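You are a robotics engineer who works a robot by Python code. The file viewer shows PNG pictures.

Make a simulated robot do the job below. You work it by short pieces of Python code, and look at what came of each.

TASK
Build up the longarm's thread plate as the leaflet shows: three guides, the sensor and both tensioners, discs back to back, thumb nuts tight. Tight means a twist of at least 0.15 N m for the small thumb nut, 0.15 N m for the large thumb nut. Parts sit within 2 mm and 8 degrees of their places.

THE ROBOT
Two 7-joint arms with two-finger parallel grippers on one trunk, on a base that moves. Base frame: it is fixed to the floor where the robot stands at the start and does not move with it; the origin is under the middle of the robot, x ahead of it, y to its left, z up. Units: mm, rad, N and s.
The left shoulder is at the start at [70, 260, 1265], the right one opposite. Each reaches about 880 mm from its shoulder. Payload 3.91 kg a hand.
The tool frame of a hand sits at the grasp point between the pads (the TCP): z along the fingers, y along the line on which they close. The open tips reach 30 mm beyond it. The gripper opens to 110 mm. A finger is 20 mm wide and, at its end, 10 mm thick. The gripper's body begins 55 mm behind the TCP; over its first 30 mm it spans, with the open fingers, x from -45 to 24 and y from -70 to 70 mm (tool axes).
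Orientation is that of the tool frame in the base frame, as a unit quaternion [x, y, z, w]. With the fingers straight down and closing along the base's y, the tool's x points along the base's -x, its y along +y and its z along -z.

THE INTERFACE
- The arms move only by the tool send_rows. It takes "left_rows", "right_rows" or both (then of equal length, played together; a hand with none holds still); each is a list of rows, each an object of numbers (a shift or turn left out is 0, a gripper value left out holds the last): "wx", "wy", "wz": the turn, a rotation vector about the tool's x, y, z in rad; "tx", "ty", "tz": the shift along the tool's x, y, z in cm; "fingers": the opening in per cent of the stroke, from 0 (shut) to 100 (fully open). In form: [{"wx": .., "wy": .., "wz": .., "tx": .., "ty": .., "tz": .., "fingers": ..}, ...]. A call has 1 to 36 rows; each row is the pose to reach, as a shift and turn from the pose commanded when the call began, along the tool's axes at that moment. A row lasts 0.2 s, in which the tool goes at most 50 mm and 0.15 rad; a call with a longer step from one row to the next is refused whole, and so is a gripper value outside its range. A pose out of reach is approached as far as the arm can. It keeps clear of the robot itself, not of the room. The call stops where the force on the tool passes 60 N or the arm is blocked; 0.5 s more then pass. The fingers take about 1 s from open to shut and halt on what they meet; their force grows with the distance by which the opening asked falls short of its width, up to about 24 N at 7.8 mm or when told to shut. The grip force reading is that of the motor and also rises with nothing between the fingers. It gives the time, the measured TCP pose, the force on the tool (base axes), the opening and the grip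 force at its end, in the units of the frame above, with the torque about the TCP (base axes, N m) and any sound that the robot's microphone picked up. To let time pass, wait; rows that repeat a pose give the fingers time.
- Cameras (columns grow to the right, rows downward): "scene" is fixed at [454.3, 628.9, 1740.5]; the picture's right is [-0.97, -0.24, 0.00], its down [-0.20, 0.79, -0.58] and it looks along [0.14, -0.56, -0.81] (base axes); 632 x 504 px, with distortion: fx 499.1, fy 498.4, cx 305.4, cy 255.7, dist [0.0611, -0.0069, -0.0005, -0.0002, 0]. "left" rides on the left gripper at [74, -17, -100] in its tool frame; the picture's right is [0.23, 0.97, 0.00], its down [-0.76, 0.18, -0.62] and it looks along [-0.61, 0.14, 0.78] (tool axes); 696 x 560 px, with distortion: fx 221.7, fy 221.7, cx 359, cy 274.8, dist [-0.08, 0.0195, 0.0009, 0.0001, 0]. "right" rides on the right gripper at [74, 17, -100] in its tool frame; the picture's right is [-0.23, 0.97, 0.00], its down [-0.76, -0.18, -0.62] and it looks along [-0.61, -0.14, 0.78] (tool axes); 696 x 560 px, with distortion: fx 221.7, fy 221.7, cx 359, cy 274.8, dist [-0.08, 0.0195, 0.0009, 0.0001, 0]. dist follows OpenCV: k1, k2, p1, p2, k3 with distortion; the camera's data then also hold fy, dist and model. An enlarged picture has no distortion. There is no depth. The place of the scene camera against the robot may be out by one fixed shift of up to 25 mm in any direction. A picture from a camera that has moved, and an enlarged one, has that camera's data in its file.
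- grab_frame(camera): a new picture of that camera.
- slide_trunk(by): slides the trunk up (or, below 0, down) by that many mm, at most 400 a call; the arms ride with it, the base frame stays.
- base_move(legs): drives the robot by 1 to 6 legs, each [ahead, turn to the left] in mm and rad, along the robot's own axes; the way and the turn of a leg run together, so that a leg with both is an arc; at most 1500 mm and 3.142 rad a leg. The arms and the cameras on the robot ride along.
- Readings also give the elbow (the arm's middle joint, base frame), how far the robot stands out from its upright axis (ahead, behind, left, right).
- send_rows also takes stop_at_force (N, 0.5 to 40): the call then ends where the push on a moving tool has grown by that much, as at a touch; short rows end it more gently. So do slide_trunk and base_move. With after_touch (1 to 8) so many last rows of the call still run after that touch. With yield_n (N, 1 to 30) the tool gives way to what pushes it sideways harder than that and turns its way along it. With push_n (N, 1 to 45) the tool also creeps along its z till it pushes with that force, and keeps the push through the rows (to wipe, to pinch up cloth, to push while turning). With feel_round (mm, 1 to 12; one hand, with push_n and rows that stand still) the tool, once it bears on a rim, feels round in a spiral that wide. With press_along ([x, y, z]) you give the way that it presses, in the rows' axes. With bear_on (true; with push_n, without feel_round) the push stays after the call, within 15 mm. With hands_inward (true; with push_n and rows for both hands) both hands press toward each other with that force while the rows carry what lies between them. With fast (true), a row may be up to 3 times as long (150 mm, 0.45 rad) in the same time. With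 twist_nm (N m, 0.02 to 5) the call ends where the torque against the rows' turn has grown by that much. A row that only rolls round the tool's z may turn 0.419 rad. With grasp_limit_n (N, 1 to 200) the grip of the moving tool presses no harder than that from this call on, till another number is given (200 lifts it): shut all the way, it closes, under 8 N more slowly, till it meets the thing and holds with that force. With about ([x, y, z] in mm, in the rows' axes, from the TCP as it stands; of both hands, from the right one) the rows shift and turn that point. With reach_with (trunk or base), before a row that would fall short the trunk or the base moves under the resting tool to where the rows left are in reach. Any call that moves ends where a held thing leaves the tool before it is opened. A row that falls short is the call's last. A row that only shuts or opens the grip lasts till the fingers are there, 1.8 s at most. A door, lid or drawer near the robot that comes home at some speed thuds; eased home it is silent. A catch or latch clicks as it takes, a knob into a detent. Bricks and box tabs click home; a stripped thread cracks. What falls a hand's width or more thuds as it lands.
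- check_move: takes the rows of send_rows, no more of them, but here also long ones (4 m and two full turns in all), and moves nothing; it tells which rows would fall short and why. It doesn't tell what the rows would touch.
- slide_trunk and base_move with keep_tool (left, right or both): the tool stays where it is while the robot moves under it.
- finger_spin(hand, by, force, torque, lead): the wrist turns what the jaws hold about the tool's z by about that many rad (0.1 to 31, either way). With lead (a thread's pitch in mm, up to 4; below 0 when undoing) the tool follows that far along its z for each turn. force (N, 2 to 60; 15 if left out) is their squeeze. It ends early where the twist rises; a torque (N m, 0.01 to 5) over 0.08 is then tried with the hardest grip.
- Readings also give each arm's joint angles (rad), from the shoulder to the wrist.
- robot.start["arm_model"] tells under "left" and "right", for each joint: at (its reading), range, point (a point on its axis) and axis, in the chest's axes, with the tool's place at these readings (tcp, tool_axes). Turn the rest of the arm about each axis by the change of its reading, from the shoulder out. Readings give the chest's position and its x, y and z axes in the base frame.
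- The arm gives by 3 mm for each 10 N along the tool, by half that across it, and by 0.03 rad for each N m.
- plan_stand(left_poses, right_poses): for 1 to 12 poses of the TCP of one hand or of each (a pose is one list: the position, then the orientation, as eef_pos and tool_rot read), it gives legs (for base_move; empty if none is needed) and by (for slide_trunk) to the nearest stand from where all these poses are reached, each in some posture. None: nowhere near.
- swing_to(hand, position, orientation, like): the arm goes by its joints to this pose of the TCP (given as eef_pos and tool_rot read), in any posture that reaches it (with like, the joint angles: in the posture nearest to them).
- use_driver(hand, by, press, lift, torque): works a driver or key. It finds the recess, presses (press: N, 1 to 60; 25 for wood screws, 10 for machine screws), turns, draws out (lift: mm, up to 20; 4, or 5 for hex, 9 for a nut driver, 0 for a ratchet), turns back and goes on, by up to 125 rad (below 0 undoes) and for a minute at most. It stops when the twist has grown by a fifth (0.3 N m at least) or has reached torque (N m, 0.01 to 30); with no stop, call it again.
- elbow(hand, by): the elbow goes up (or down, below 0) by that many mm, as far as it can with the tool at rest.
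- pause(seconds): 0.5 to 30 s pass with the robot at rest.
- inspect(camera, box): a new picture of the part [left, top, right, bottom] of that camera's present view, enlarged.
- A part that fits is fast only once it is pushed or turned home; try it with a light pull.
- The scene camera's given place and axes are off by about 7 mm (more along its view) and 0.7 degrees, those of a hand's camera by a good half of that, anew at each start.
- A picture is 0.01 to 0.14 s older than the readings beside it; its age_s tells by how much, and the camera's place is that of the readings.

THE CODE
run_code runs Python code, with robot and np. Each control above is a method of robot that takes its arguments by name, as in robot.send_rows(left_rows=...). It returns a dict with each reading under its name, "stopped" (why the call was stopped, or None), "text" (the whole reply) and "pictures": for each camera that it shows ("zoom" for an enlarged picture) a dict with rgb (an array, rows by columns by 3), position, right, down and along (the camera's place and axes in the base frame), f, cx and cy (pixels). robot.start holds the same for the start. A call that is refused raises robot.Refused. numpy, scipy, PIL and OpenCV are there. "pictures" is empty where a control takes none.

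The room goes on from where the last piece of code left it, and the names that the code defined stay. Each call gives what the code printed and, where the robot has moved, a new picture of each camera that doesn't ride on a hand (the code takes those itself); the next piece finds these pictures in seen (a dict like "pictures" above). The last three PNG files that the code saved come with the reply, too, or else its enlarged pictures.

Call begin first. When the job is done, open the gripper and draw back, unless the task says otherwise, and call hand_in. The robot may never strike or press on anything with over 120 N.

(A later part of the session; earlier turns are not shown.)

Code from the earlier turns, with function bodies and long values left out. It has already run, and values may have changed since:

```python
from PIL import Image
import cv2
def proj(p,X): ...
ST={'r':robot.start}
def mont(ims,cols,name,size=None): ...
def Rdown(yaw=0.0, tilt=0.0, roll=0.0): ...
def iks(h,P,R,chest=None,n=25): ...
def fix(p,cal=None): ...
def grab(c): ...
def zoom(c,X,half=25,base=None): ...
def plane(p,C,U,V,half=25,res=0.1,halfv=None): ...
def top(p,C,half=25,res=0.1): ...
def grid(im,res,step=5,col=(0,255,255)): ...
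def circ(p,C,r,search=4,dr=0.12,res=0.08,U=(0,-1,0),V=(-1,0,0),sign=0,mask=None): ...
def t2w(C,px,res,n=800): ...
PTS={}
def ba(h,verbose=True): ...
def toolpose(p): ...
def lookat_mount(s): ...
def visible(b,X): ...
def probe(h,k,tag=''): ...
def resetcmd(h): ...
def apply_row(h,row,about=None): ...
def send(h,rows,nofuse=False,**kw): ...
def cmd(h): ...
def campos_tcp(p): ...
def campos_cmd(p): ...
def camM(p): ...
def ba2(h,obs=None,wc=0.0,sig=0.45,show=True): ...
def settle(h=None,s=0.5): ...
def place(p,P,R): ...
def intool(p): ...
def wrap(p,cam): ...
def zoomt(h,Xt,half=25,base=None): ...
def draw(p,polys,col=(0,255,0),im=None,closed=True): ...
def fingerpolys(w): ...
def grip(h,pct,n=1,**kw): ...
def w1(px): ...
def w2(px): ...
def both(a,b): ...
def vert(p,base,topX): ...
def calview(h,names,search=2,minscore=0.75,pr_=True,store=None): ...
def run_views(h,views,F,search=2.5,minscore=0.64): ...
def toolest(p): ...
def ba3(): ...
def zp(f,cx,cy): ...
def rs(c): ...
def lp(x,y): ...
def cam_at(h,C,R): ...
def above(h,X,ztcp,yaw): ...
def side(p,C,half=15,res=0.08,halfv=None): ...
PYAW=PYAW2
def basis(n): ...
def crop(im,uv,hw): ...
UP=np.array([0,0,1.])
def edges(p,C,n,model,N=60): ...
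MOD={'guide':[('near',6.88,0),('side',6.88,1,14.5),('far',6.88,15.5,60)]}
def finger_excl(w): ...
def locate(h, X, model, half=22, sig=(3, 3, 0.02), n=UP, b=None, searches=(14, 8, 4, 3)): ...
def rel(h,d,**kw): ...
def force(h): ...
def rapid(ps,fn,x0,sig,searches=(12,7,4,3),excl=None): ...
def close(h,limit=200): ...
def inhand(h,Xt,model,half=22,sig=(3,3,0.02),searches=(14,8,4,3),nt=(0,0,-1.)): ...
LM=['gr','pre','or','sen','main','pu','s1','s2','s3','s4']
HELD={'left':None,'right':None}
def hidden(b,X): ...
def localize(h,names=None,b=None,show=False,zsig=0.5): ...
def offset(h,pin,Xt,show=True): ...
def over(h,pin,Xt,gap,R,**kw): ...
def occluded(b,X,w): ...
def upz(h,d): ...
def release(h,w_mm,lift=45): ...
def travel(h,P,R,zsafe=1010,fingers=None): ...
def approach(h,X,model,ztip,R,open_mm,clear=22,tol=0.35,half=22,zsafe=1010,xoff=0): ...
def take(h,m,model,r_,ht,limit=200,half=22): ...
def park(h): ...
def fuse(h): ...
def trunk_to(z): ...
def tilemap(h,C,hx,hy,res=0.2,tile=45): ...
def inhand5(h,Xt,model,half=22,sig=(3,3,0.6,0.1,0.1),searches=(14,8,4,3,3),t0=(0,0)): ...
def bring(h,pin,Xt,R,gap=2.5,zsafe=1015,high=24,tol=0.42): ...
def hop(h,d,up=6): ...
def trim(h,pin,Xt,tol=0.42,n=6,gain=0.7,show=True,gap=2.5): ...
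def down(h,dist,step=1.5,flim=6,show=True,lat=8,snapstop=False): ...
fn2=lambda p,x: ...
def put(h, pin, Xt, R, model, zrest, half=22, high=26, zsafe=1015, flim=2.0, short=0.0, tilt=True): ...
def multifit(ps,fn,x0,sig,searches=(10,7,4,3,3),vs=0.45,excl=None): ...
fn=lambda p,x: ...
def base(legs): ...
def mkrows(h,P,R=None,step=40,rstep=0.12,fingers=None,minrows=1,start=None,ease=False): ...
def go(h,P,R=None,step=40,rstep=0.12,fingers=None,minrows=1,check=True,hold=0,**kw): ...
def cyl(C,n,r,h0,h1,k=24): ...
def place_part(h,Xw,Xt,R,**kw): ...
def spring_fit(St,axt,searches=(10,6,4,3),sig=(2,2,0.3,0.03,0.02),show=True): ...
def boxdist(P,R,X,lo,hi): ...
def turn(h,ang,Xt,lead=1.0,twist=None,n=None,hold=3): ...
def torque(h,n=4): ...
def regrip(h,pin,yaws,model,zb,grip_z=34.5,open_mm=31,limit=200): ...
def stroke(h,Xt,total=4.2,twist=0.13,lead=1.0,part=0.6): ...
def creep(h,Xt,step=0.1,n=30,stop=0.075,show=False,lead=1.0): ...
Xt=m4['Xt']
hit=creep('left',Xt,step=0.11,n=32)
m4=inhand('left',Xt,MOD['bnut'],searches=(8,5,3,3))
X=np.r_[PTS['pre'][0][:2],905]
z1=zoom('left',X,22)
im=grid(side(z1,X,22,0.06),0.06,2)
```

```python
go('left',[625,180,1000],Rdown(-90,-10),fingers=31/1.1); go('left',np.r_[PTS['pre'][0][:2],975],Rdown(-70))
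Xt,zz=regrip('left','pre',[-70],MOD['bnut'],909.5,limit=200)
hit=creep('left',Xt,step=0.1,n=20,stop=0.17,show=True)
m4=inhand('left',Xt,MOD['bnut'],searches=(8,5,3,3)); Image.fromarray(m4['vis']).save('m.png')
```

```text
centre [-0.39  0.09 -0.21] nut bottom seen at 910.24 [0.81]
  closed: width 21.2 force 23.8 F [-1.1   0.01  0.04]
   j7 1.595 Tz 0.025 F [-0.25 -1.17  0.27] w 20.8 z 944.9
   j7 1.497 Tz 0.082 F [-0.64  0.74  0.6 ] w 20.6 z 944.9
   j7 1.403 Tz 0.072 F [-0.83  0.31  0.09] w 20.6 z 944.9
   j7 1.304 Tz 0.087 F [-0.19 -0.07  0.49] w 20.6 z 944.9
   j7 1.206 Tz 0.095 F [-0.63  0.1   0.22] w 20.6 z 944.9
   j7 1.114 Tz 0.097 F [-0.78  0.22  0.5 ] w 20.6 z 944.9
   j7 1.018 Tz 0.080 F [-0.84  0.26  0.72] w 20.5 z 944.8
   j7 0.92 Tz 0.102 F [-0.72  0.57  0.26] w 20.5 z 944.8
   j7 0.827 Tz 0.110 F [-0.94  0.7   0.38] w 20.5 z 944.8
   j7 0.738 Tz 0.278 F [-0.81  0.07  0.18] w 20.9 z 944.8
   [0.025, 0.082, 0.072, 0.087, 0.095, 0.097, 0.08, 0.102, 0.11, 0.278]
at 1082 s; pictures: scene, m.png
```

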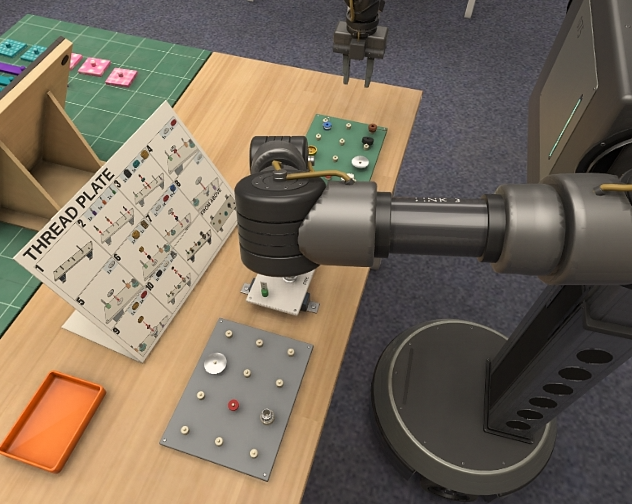

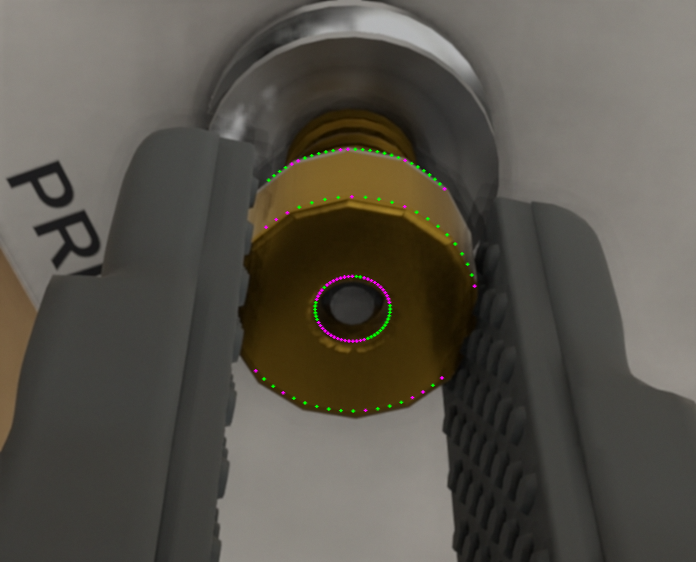

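```python
print(torque('left',8))
release('left',31,55); LM.remove('pre'); park('left')
# black pins and check spring
Xk=np.array([606.5,-46,896.])
travel('right',cam_at('right',[Xk[0],Xk[1],1105],Rdown(90)),Rdown(90),zsafe=1010,fingers=100); settle(); L=localize('right',show=True); zk=place(zoom('right',Xk,25,L['b']),L['P'],L['R'])
go('right',[615,-90,1005],Rdown(90,-10),hold=1); settle(); L=localize('right',show=True); zk2=place(zoom('right',Xk,25,L['b']),L['P'],L['R'])
Xb=np.array([661,-382,866.])
travel('right',cam_at('right',[Xb[0],Xb[1],1060],Rdown(90)),Rdown(90),zsafe=1010); settle(); zb1=zoom('right',Xb,32)
mont([grid(top(zk,Xk,30,0.09),0.09,5),grid(top(zb1,Xb,30,0.09),0.09,5)],2,'m.png')
```

```text
(array([0.03, 0.02, 0.22]), array([0.02, 0.02, 0.02]))
  loc ['main'] shift [ 0.66  0.68  0.06  0.1  -0.1   0.02] res [0.3]
  loc ['main', 's1', 's2'] shift [-0.38 -0.2   0.16  0.    0.2  -0.19] res [0.58 0.62 0.91]
at 1101 s; pictures: scene, m.png
```

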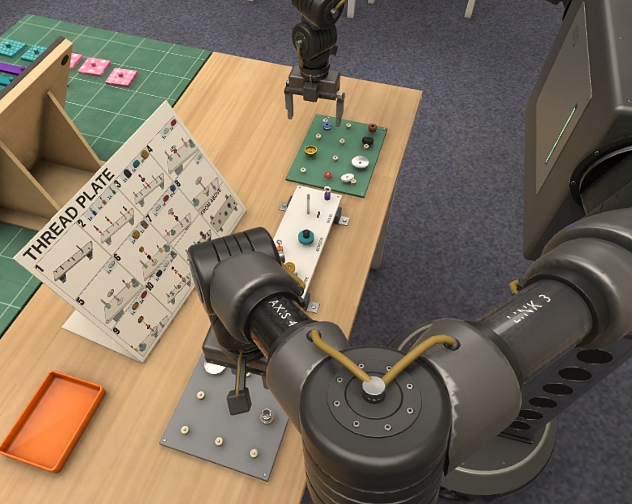

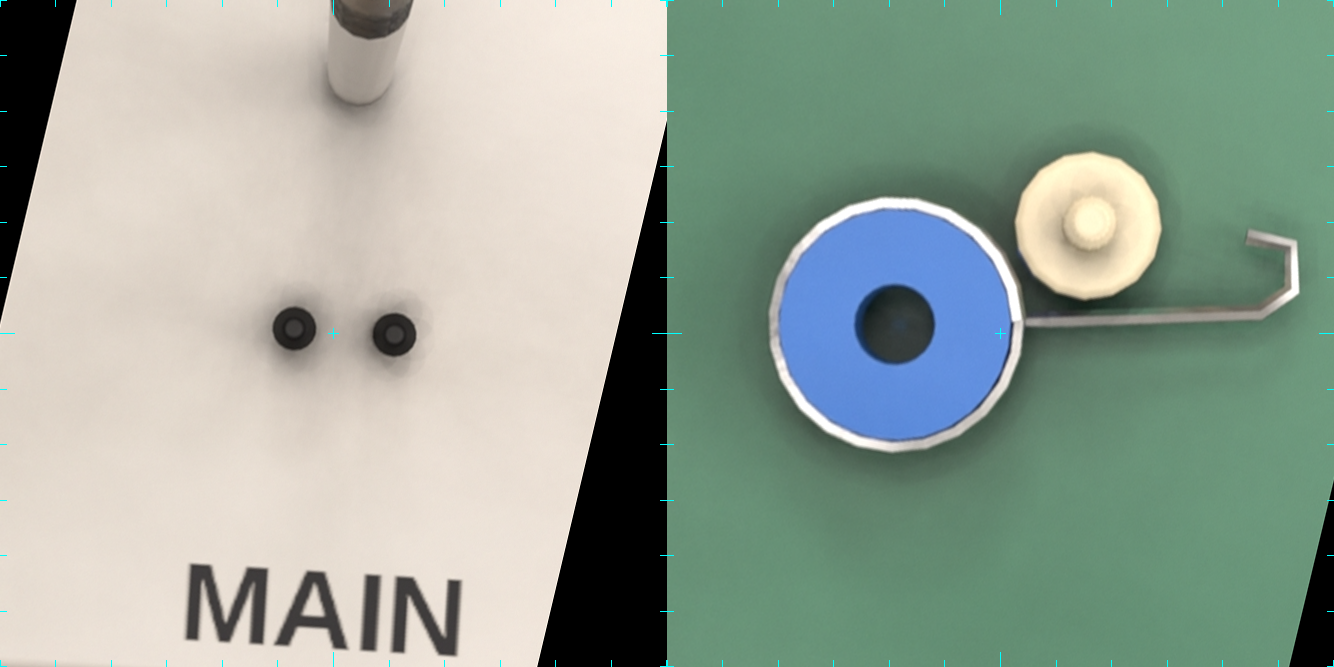

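```python
MOD['blue']=[('all',10.3,12),('all',3.5,12),('near',10.3,0,50)]
X=np.array([661.4,-372.4,858.1])
go('right',[650,-360,1000],Rdown(190),fingers=31/1.1)
m=approach('right',X,MOD['blue'],860.0,Rdown(290),31,clear=25,tol=0.45,zsafe=960,half=30)
print(ST['r']['right_joint angles'])
def armfn(C,n_up,ref1,ref2):
    def fn(p,x):
        d=np.cos(x[0])*ref1+np.sin(x[0])*ref2; s=np.cross(n_up,d); t=np.linspace(15,31,30)[:,None]
        X=np.vstack([C+n_up*x[1]+d*t+s*(x[2]+k*0.55) for k in(-1,1)]); return X,np.tile(d,(60,1))
    return fn
zb2=zoom('right',m['X']+[0,-10,6],32,m['b'])
mont([m['vis'],grid(top(zb2,m['X']+[0,-10,6],30,0.1),0.1,5)],2,'m.png')
```

```text
hover [ 660.73 -372.57  858.1 ] [ 0.08 -0.24 56.87] 0.87
  low [ 661.1  -372.17  858.1 ] [-0.92  0.65 31.42] 0.87 [0.07 0.08 0.2 ]
  low [ 661.26 -371.98  858.1 ] [ 0.13  0.3  31.55] 0.89 [ 0.14  0.24 -0.03]
[1.531, 0.648, -2.243, 1.424, -0.88, 0.059, -2.681]
at 1113 s; pictures: scene, m.png
```

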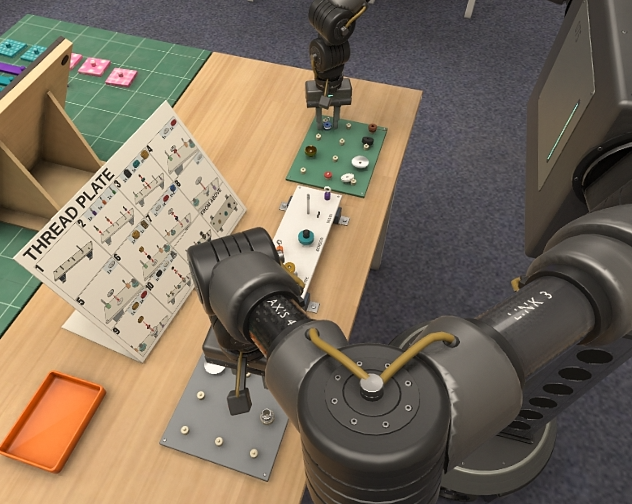

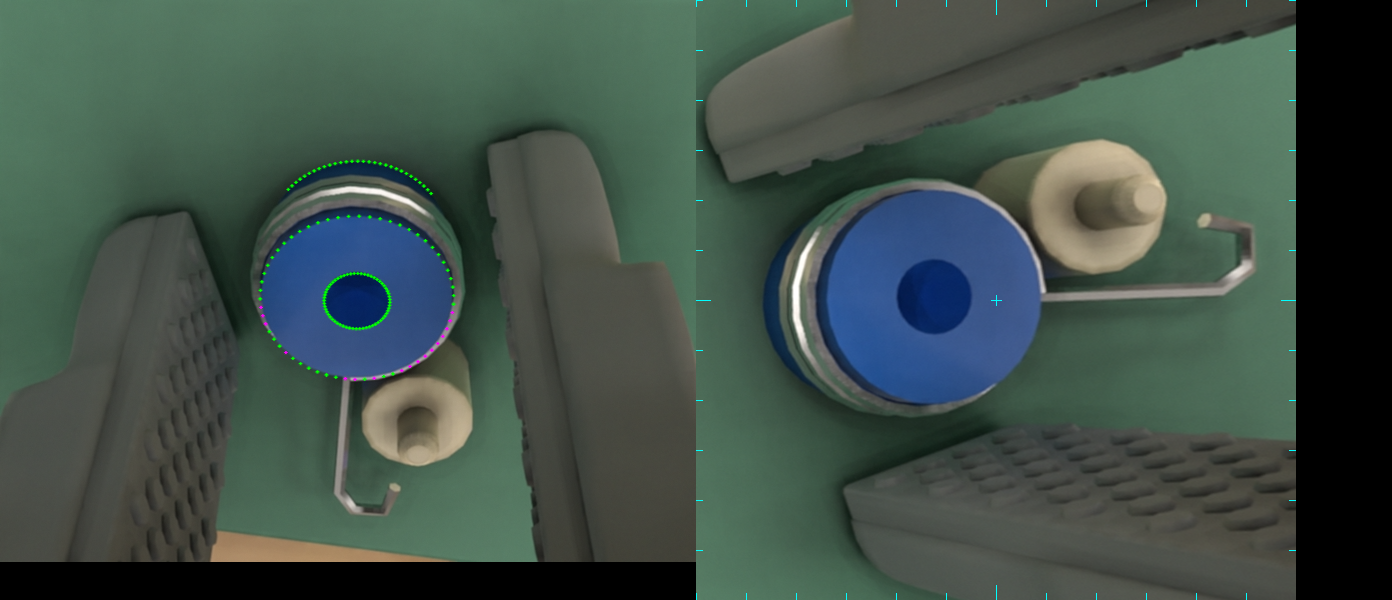

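```python
def take(h,m,model,r_,ht,limit=200,half=22,wait=2):
    close(h,limit); settle(s=wait)
    m1=inhand(h,m['Xt'],model,half=half,searches=(10,6,4,3)); print('  gripped',m1['Xt'],m1['g'],ST['r'][h+'_grip_width']); HELD[h]=(m1['Xt'],r_,ht)
    r=rel(h,[0,0,10],step=3,stop_at_force=8)
    if r['stopped']: raise RuntimeError('stuck')
    rel(h,[0,0,12],step=6); settle(s=wait)
    m2=inhand(h,m1['Xt'],model,half=half,searches=(8,5,3,3)); print('  lifted',m2['Xt'],m2['g'],ST['r'][h+'_grip_width']); HELD[h]=(m2['Xt'],r_,ht)
    return m2
m2=take('right',m,MOD['blue'],11.5,12,limit=10,half=30); Xt=m2['Xt']
def arm_in_hand(Xt,a0):
    z=intool(zoomt('right',Xt+[-12,0,-5],32))
    # angle measured counter-clockwise seen from above, from tool -x
    fn=armfn(Xt,np.array([0,0,-1.]),np.array([-1,0,0.]),np.array([0,1,0.]))
    x,g,vis=rapid(z,fn,[a0,5,0],[0.1,0.1,0.5],(12,8,5,3),excl=finger_excl(ST['r']['right_grip_width']))
    d=np.array([-np.cos(x[0]),np.sin(x[0]),0]); print('  arm',np.degrees(x[0]).round(2),x[1:],g); return x[0],d,vis[0]
d0=Rdown(290).inv().apply([np.cos(np.radians(-88)),np.sin(np.radians(-88)),0]); a0=np.arctan2(d0[1],-d0[0]); print(np.degrees(a0))
a1,d1,v=arm_in_hand(Xt,a0)
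mont([m2['vis'],v],2,'m.png')
```

```text
closed: width 21.4 force 8.7 F [-0.62  0.35  0.28]
  gripped [ 0.41  0.16 31.55] 0.86 21.4
  lifted [ 0.45  0.16 31.55] 0.89 21.4
-18.000000000000014
  arm -17.83 [ 5.   -0.31] [0.72]
at 1121 s; pictures: scene, m.png
```

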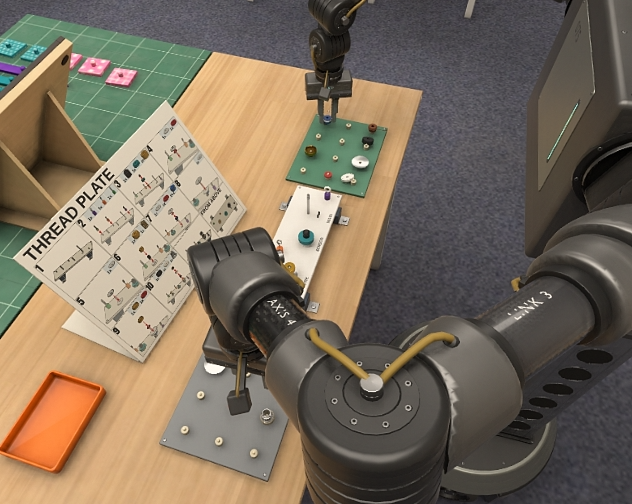

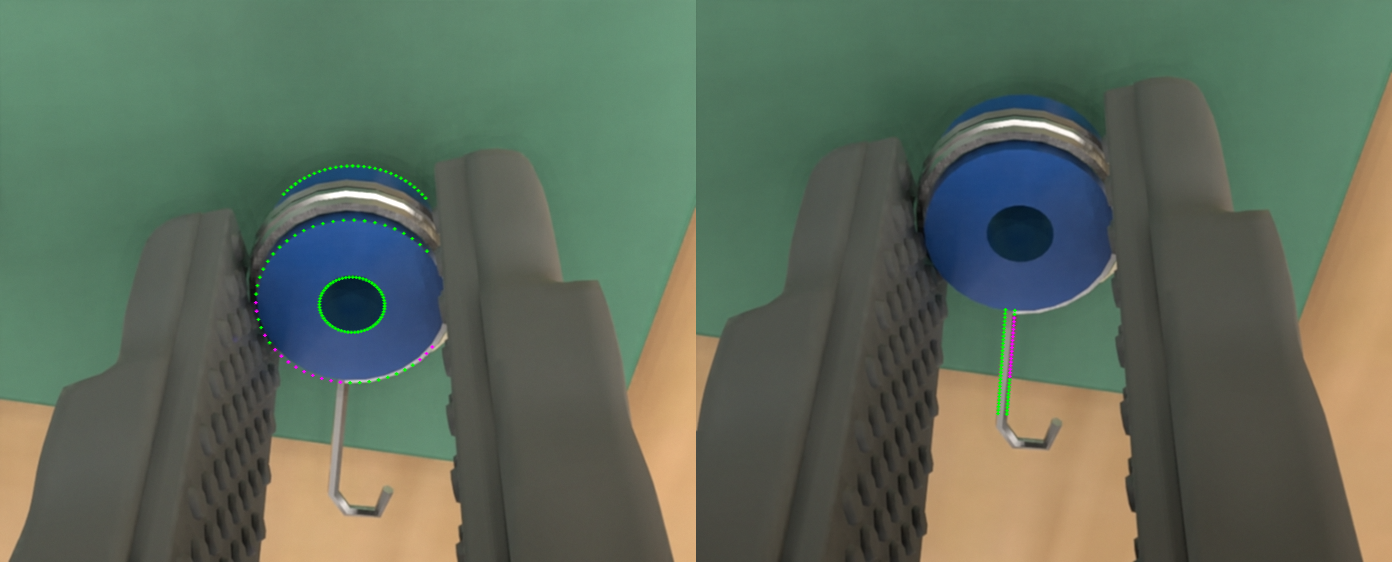

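```python
yawB=180+PYAW-np.degrees(a1); print(yawB)
go('right',[650,-340,1000],Rdown(250)); go('right',[640,-200,1015],Rdown(yawB))
e,L=bring('right','main',Xt,Rdown(yawB),high=30,zsafe=1015)
m=inhand5('right',Xt,MOD['blue'],half=30,searches=(6,4,3),sig=(3,3,0.3,0.03,0.03)); a2,d2,v=arm_in_hand(Xt,a1)
if np.hypot(e[0],e[1])<0.65 and np.linalg.norm(m['Xt']-Xt)<0.6:
    o=down('right',-e[2]+4.5,flim=2.5)
    if o[-1][1][2]<2.5: o=down('right',951.3-4.5-895,step=3,flim=2.5,lat=5)
e,L=offset('right','main',Xt); a2,d2,v=arm_in_hand(Xt,a1); dw=L['R'].apply(d2); print('arm heading',np.degrees(np.arctan2(dw[1],dw[0])))
mont([m['vis'],v],2,'m.png')
```

```text
194.2585076119527
  loc ['s1', 's3', 's4'] shift [-0.28 -0.76 -0.18 -0.23  0.05  0.27] res [0.26 0.34 0.38]
  pin top - part bottom [  0.04  -0.7  -29.95]
  trim [-0.01 -0.45 -2.7 ] ['s1', 's3', 's4']
  trim [-0.27  0.05 -2.33] ['s1', 's3', 's4']
  in hand [ 0.27  0.06 31.6 ] tilt deg [1.37 0.53] [0.78]
  arm -18.63 [ 5.   -0.07] [0.53]
   z 978.3 read 978.4 [-0.2  -0.37  0.01] 21.4
   z 961.1 read 960.4 [-0.18  0.9  -0.24] 21.0
   z 943.8 read 943.7 [ 0.01  1.09 -0.43] 21.0
   z 926.5 read 925.2 [-0.03 -0.16 -0.08] 21.0
  loc ['s1'] shift [-0.15 -0.11  0.07 -0.02  0.02 -0.01] res [0.07]
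  pin top - part bottom [-0.12  0.6  56.67]
  arm -17.76 [5.   0.03] [0.5]
arm heading 176.54205152994473
at 1157 s; pictures: scene, m.png
```

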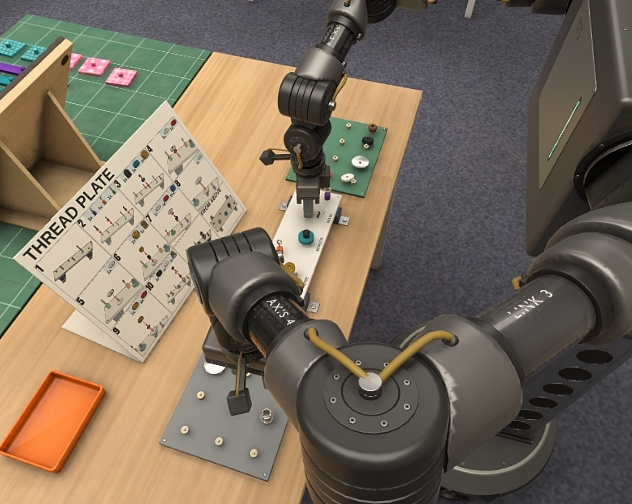

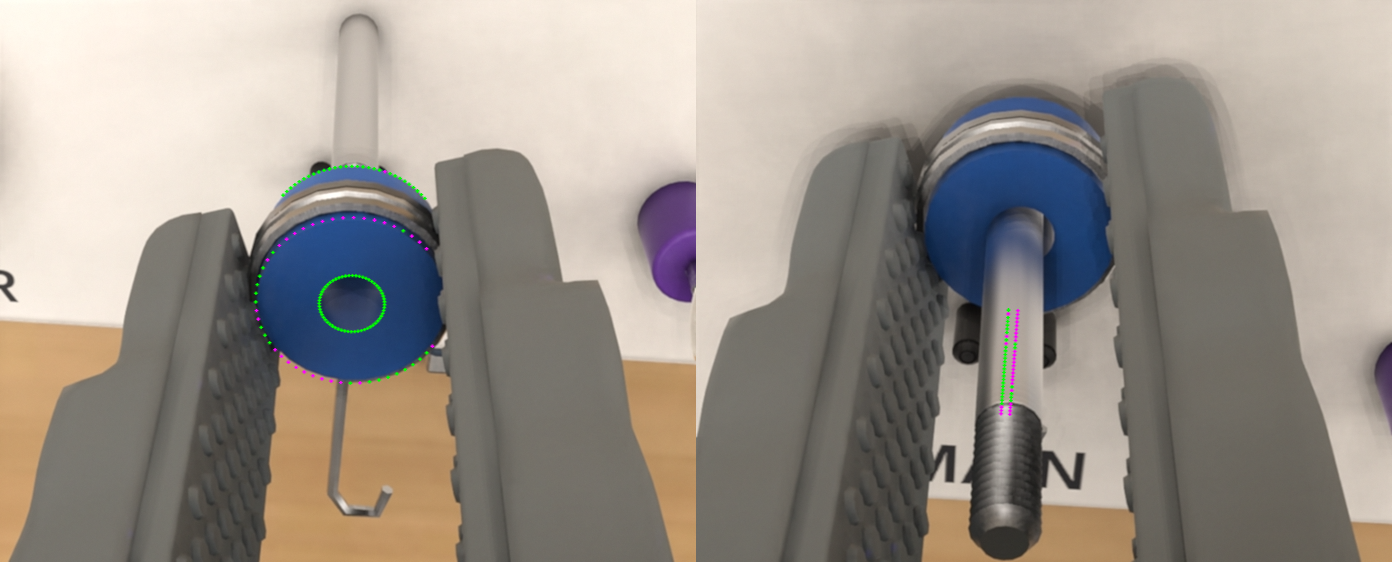

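```python
z=zoom('scene',[607,-47,897],20); 
C=L['P']+L['R'].apply(Xt); hd=np.radians(180+PYAW); dd=np.array([np.cos(hd),np.sin(hd),0])
im=draw(z,[[C+dd*11+[0,0,5],C+dd*33+[0,0,5]]]+cyl(np.array([606.95,-42.5,888.1]),UP,2,0,9)+cyl(np.array([606.3,-51.5,888.1]),UP,2,0,9),closed=False)
uv=proj(z,[607,-47,897])[0]
mont([crop(z['rgb'],uv,130),crop(im,uv,130)],2,'m.png',(780,780))
```

```text
at 1157 s; pictures: m.png
```

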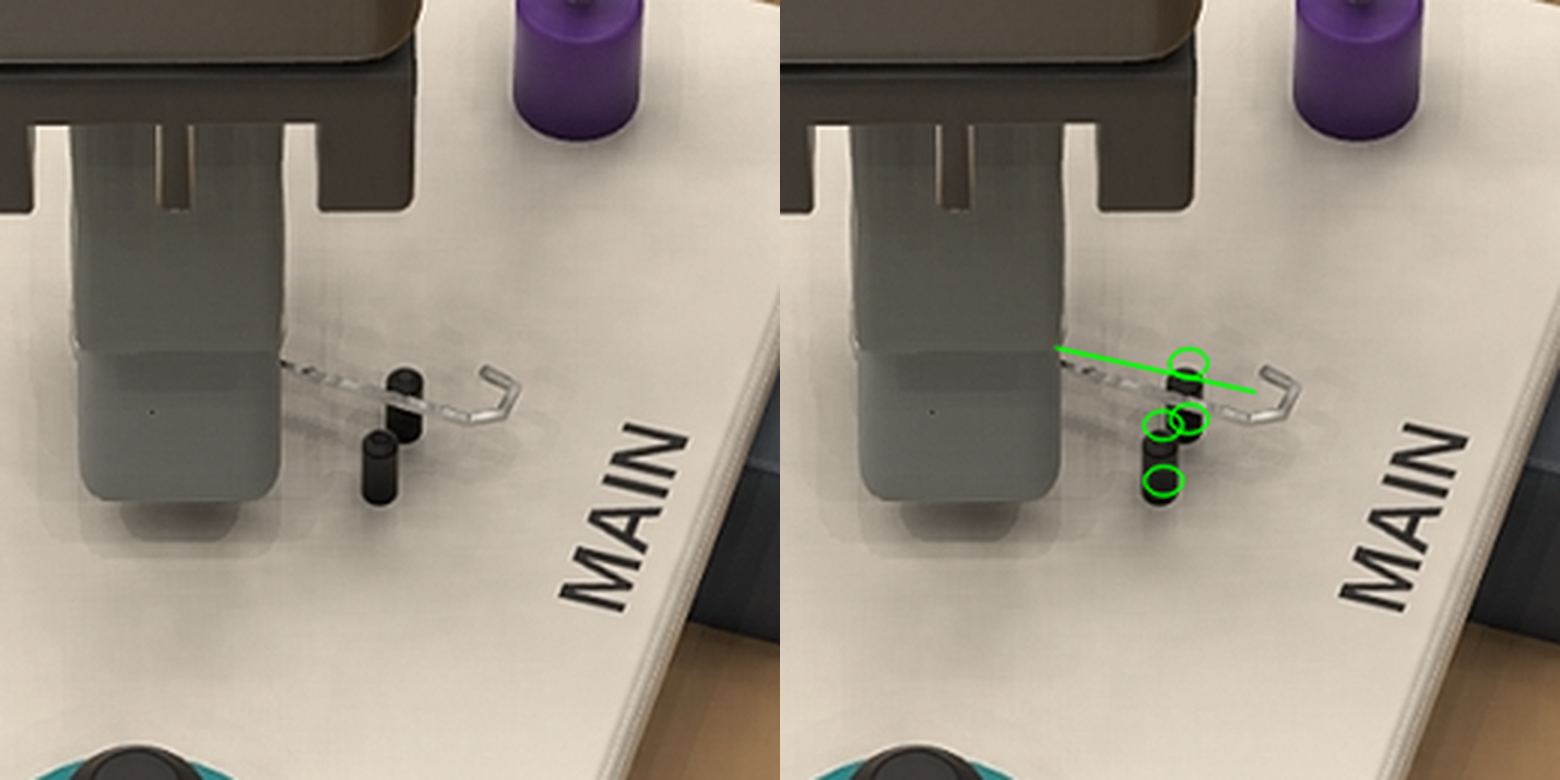

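```python
def scene_arm(zarm):
    z=zoom('scene',[607,-47,897],20); X=np.array([612,-47,zarm])
    fn=armfn(np.array([630.83,-48.44,zarm]),UP,np.array([1,0,0.]),np.array([0,1,0.]))
    t=top(z,X,22,0.06); return z,t
z,t1=scene_arm(899.6)
r=turn('right',-np.radians(4.5),Xt,lead=0)
z,t2=scene_arm(899.6)
def mark(t):
    t=t.copy(); n=t.shape[0]
    for off in(-4,4):
        a=np.radians(180+PYAW); p0=np.array([n/2+off/0.06,0]); p1=p0+np.array([-np.sin(a),-np.cos(a)])*n; cv2.line(t,tuple(p0.astype(int)),tuple(p1.astype(int)),(0,255,0),1,cv2.LINE_AA)
    return t
mont([mark(t1),mark(t2)],2,'m.png')
```

```text
t 1158.3 pos [630.8, -49.6, 924.8] F [ 0.23  0.12 -0.02] T [0.04, 0.02, 0.01] w 21.0 j7 -0.485
at 1158 s; pictures: scene, m.png
```

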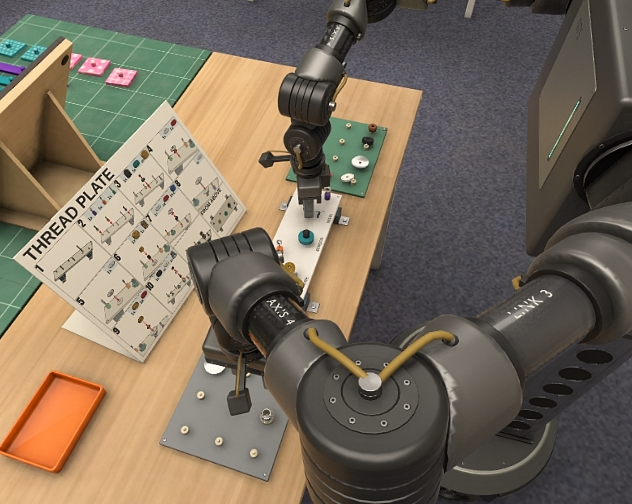

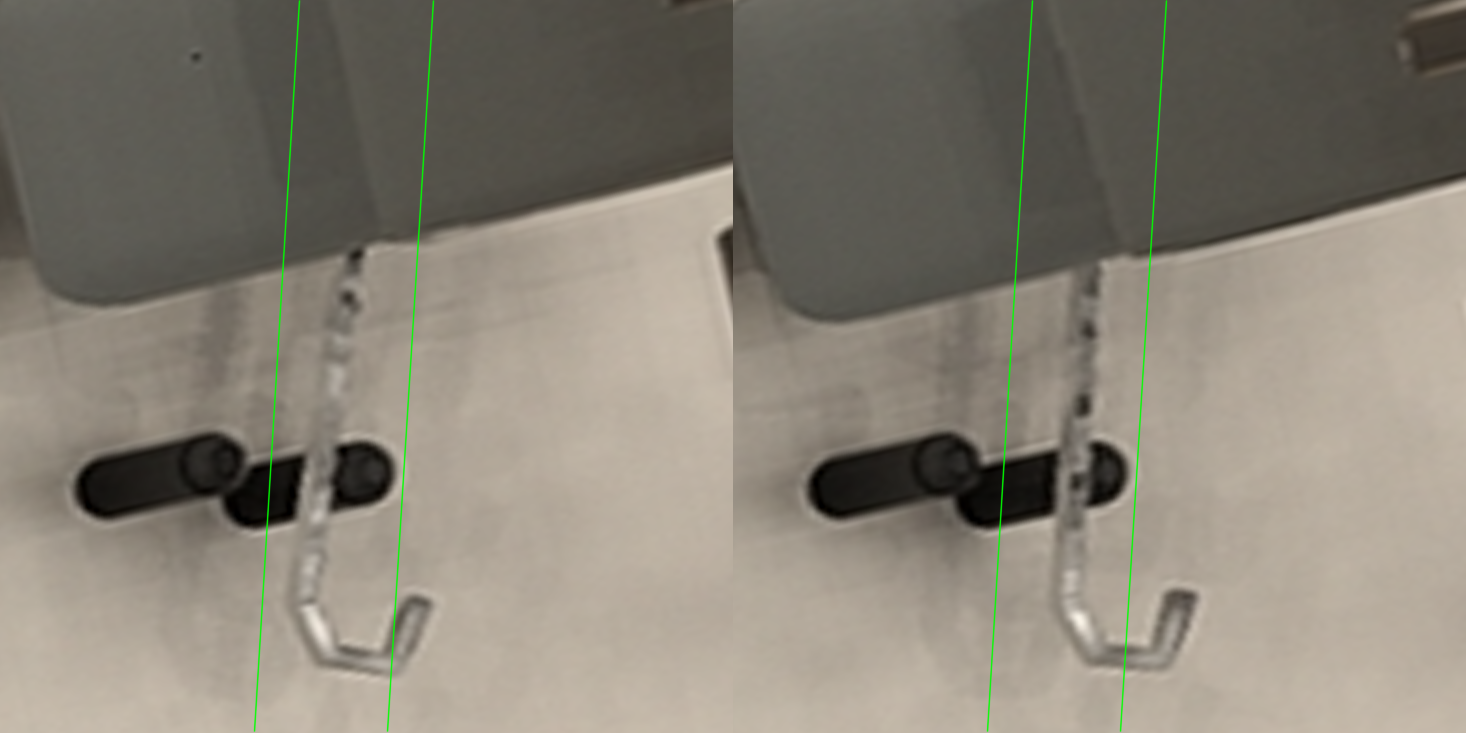

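```python
o=down('right',10,step=1,flim=3.0)
e,L=offset('right','main',Xt); print('bottom',PTS['main'][0][2]-e[2])
z,t2=scene_arm(893)
Image.fromarray(mark(t2)).save('m.png')
```

```text
z 919.5 read 919.6 [-0.57  0.87  0.92] 21.0
   z 918.5 read 919.5 [-1.24  1.41  4.53] 21.0
  loc ['s1'] shift [-0.17 -0.55  0.25 -0.1   0.04  0.01] res [0.22]
  pin top - part bottom [-0.33  0.66 63.07]
bottom 888.2357601660941
at 1166 s; pictures: scene, m.png
```

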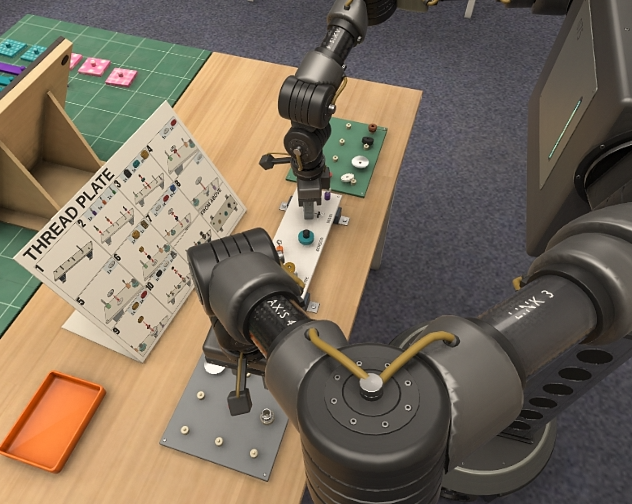

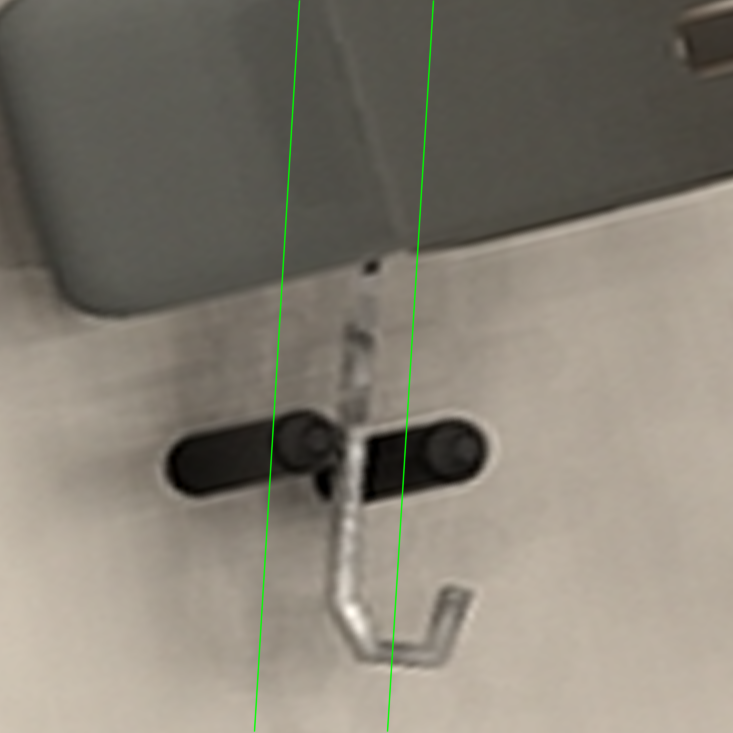

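```python
upz('right',1.2); release('right',31,85)
X=np.r_[PTS['f3'][0][:2],868.2]
m=approach('right',X,MOD['felt'],867.3,Rdown(185),27,clear=22,tol=0.5,zsafe=1003)
m2=take('right',m,MOD['felt'],9.5,4,limit=6)
m3=inhand5('right',m2['Xt'],MOD['felt'],searches=(6,4,3)); Xt=m3['Xt']
zb=put('right','main',Xt,Rdown(185),MOD['felt'],900.1,high=26,zsafe=1005)
```

```text
z 919.7 read 919.5 [-0.55  0.41  0.83]
  hover [ 617.39 -193.44  868.2 ] [ 0.12 -0.01 50.26] 0.91
  low [ 618.75 -193.58  868.2 ] [ 0.98  0.15 28.28] 0.95 [-0.14 -0.24  0.21]
  low [ 617.53 -193.93  868.2 ] [-0.45  0.28 28.7 ] 0.97 [-0.18  0.21 -0.25]
  closed: width 18.1 force 7.3 F [-0.16  0.11  0.45]
  gripped [-0.59  0.21 28.7 ] 0.96 18.1
  lifted [-0.6   0.23 28.7 ] 0.96 18.1
  in hand [-0.57  0.26 28.66] tilt deg [-0.1  -0.29] [0.98]
  loc ['main', 's1', 's2', 's3', 's4'] shift [ 0.08 -0.74 -0.26 -0.29  0.02  0.07] res [0.58 0.21 0.33 0.24 0.29]
  pin top - part bottom [  0.42  -0.68 -25.81]
  trim [ 0.32 -0.14 -2.86] ['s1', 's3']
  in hand [-0.5   0.24 28.71] tilt deg [-2.61 -0.09] [0.9]
   z 975.4 read 975.4 [ 0.14  0.22 -0.34] 18.1
   z 960.8 read 960.5 [0.57 0.67 0.2 ] 18.1
   z 946.3 read 946.1 [ 0.81 -0.95  0.13] 18.1
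   z 940.4 read 939.7 [ 1.44 -0.23  0.61] 18.1
   z 931.7 read 930.0 [0.2  0.19 0.1 ] 18.1
   z 929.7 read 929.0 [-0.63  0.67  2.71] 18.1
  part bottom at 901.1487093832806 want 900.1 lateral [-0.03 -0.05]
  in hand [-0.34  0.26 28.53] tilt deg [-2.76 -0.05] [0.81]
at 1211 s; pictures: scene, m.png
```

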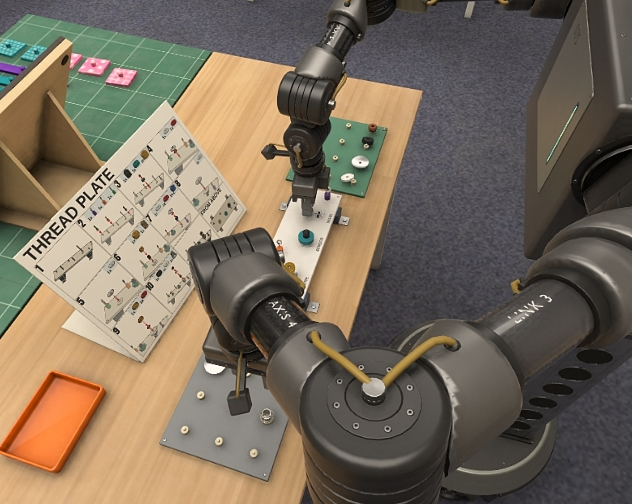

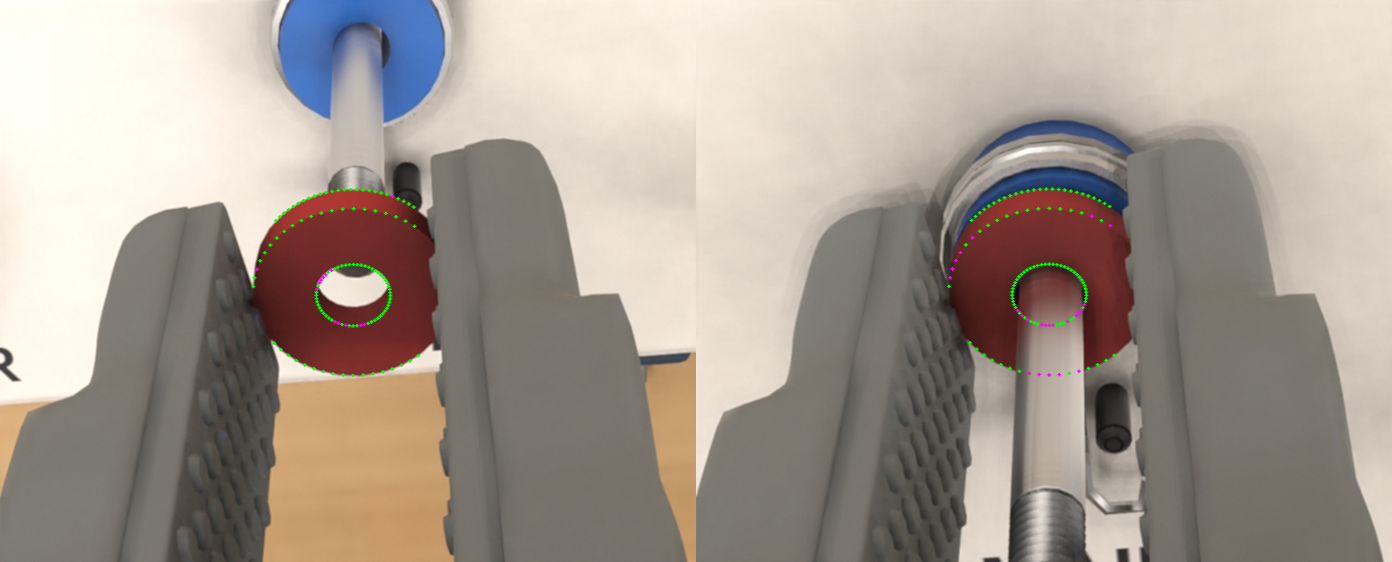

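```python
upz('right',1.8); release('right',27,75); park('right'); trunk_to(1310)
X=np.array([714.3,333.0,868.])
travel('left',cam_at('left',[X[0],X[1],1065],Rdown(-90)),Rdown(-90),zsafe=1000,fingers=51/1.1); settle(); z1=zoom('left',X,30)
go('left',[X[0],X[1],925],Rdown(-90),hold=1); settle(); z2=zoom('left',X,30)
fn=lambda p,x: edges(p,[x[0],x[1],0],UP,[('all',x[2],x[3]),('all',x[4],x[5]),('near',x[2],x[3]-1.6,50)])
x,vis=multifit([z1,z2],fn,[X[0],X[1],21,866.6,3.5,869.5],[3,3,1,3,.5,1],searches=(16,10,6,4,3))
mont(vis,2,'m.png')
```

```text
z 931.5 read 930.0 [-0.02  0.04  0.31]
trunk [120.7, 0.3, 1311.7] [599.5, 399.8, 1051.4] [591.3, -349.6, 1050.8] [1.895, 0.946, -2.056, 1.897, -1.304, 0.106, 0.922] [1.894, 0.846, -2.061, 1.986, -1.267, 0.098, 1.1] [425.6, 553.0, 1375.1]
[714.22 332.81  21.09 866.81   3.55 869.13] [0.99 0.81] offs [ 0.57 -0.12  0.18 -0.25 -0.03 -0.25]
at 1226 s; pictures: scene, m.png
```

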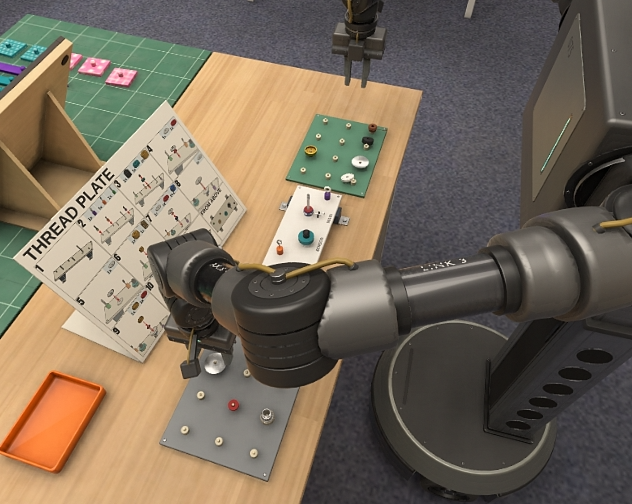

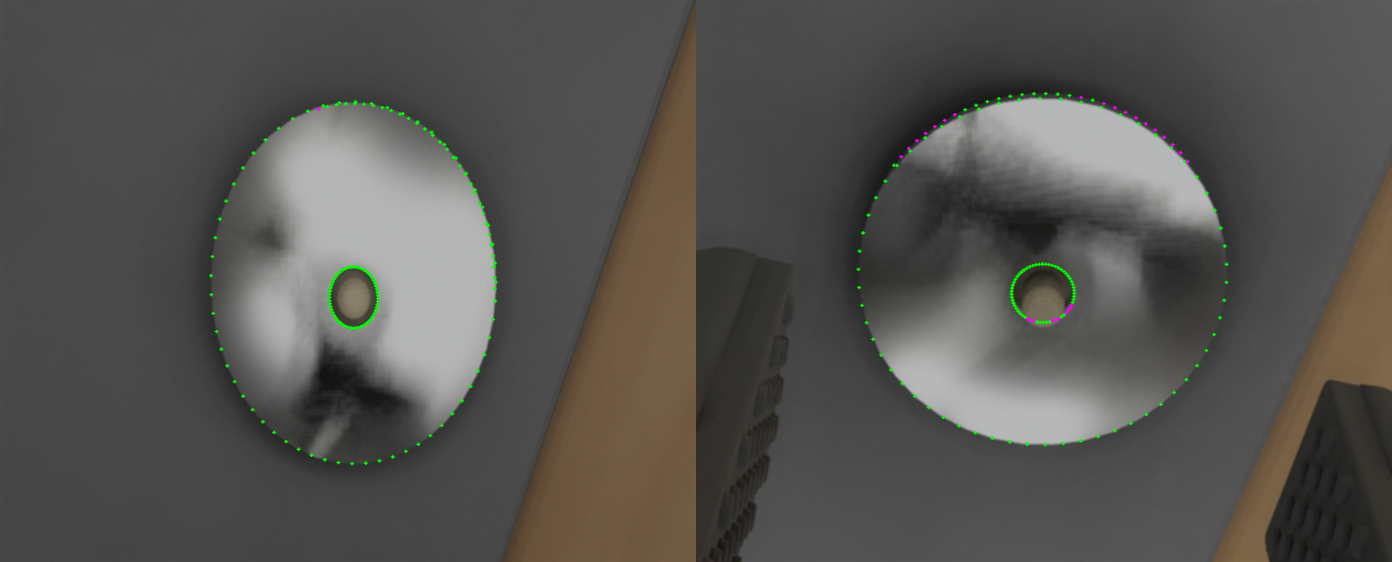

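```python
MOD['ldome']=[('all',21.0,-0.85),('all',3.52,1.55),('near',21.0,-2.45,50)]
X=np.array([714.3,332.8,867.9])
m=approach('left',X,MOD['ldome'],862.0,Rdown(-90),50,clear=24,tol=0.5,zsafe=920,half=31)
m2=take('left',m,MOD['ldome'],21,4,limit=5,half=31)
for i in range(3):
    settle(s=2); m3=inhand5('left',m2['Xt'],MOD['ldome'],half=31,searches=(6,4,3)); print(ST['r']['left_grip_width'],ST['r']['left_finger_force'])
mont([m['vis'],m3['vis']],2,'m.png')
```

```text
hover [714.39 333.79 867.9 ] [ 0.75 -0.74 48.43] 0.81
  low [715.15 332.37 867.9 ] [-0.57  1.01 24.05] 0.86 [-0.14 -0.15  0.29]
  low [714.75 332.69 867.9 ] [-0.66 -0.08 23.69] 0.85 [ 0.16  0.25 -0.19]
  closed: width 41.4 force 6.7 F [-0.22 -0.11  0.07]
  gripped [-0.8  -0.15 23.68] 0.78 41.4
  STOP: stopped in row 4 (left hand): the held thing left the tool; the commanded pose is now the measured one
Traceback (most recent call last):
  File "code102", line 5, in <module>
    m2=take('left',m,MOD['ldome'],21,4,limit=5,half=31)
  File "code95", line 7, in take
    rel(h,[0,0,12],step=6); settle(s=wait)
    ~~~^^^^^^^^^^^^^^^^^^^
  File "code34", line 18, in rel
    P,R=cmd(h); kw.setdefault('check',False); return go(h,P+np.array(d,float),R,**kw)
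                                                     ~~^^^^^^^^^^^^^^^^^^^^^^^^^^^^^^
  File "code72", line 27, in go
    if r['stopped'] and 'left the tool' in r['stopped']: raise RuntimeError('dropped')
                                                         ^^^^^^^^^^^^^^^^^^^^^^^^^^^^^
RuntimeError: dropped
at 1239 s; pictures: scene, 2700_zoom.png, 2704_zoom.png, 2709_zoom.png
```

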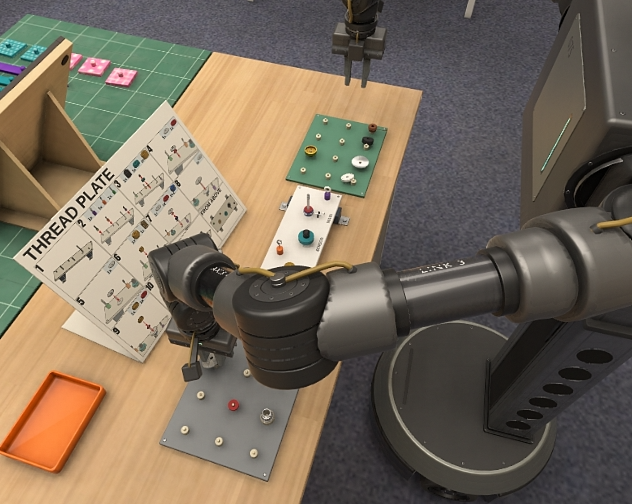

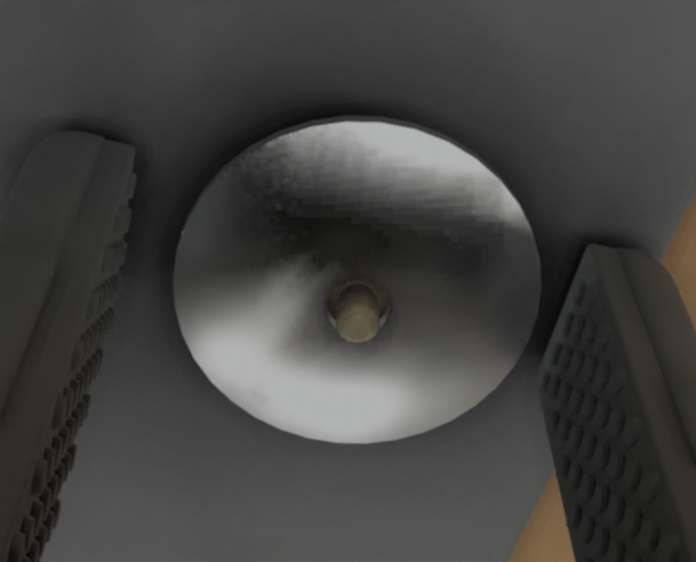

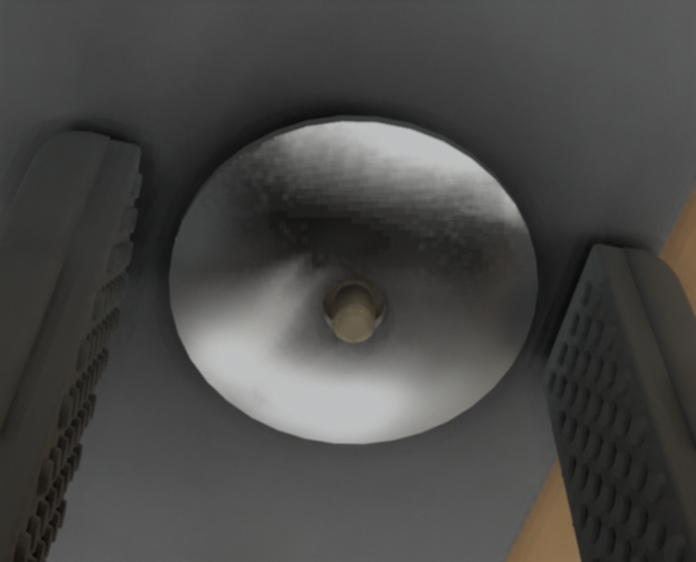

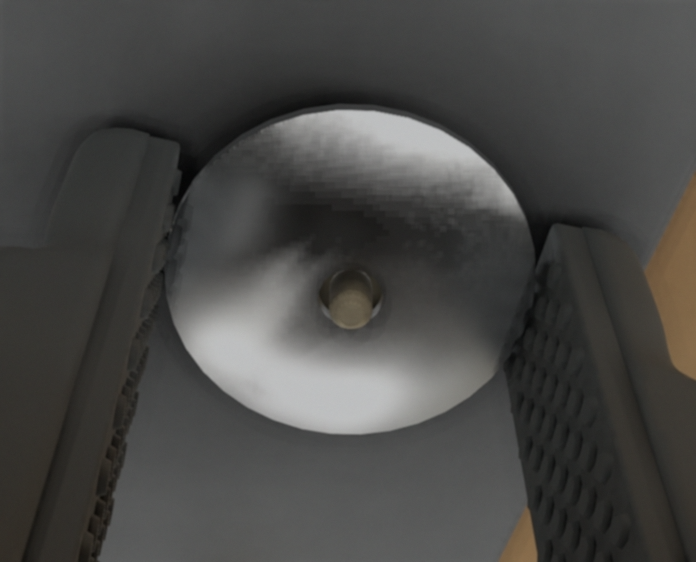

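```python
print(ST['r']['text'][:600]); HELD['left']=None
r=settle(); print(r['left_grip_width'],r['left_finger_force'],r['left_eef_pos'])
z=zoom('left',[714,333,870],45); z2=zoom('scene',[714,333,870],50)
mont([z['rgb'],z2['rgb']],2,'m.png')
```

```text
t: 1238.7
left_eef_pos: [716.4, 332.8, 913.5]
left_tool_rot: [0.708, 0.707, 0.0, 0.0]
left_wrist_force: [0.8, -0.9, 0.6]
left_wrist_torque: [0.02, 0.0, 0.0]
left_grip_width: 24.2
left_finger_force: 0.0
left_joint angles: [1.546, 0.539, -2.086, 1.258, -1.058, 0.134, 0.763]
left_elbow: [528.8, 429.5, 1292.5]
right_eef_pos: [591.1, -350.6, 1049.9]
right_tool_rot: [0.708, -0.706, 0.0, 0.003]
right_wrist_force: [0.6, -0.5, 0.2]
right_wrist_torque: [-0.02, 0.0, 0.01]
right_grip_width: 27.2
right_finger_force: 0.0
right_joint angles: [1.888, 0.846, -2.061, 1.986, -1.264, 0.094, 1.098]
right_elbow: [4
0.3 0.0 [716.9, 332.4, 913.6]
at 1240 s; pictures: scene, m.png
```

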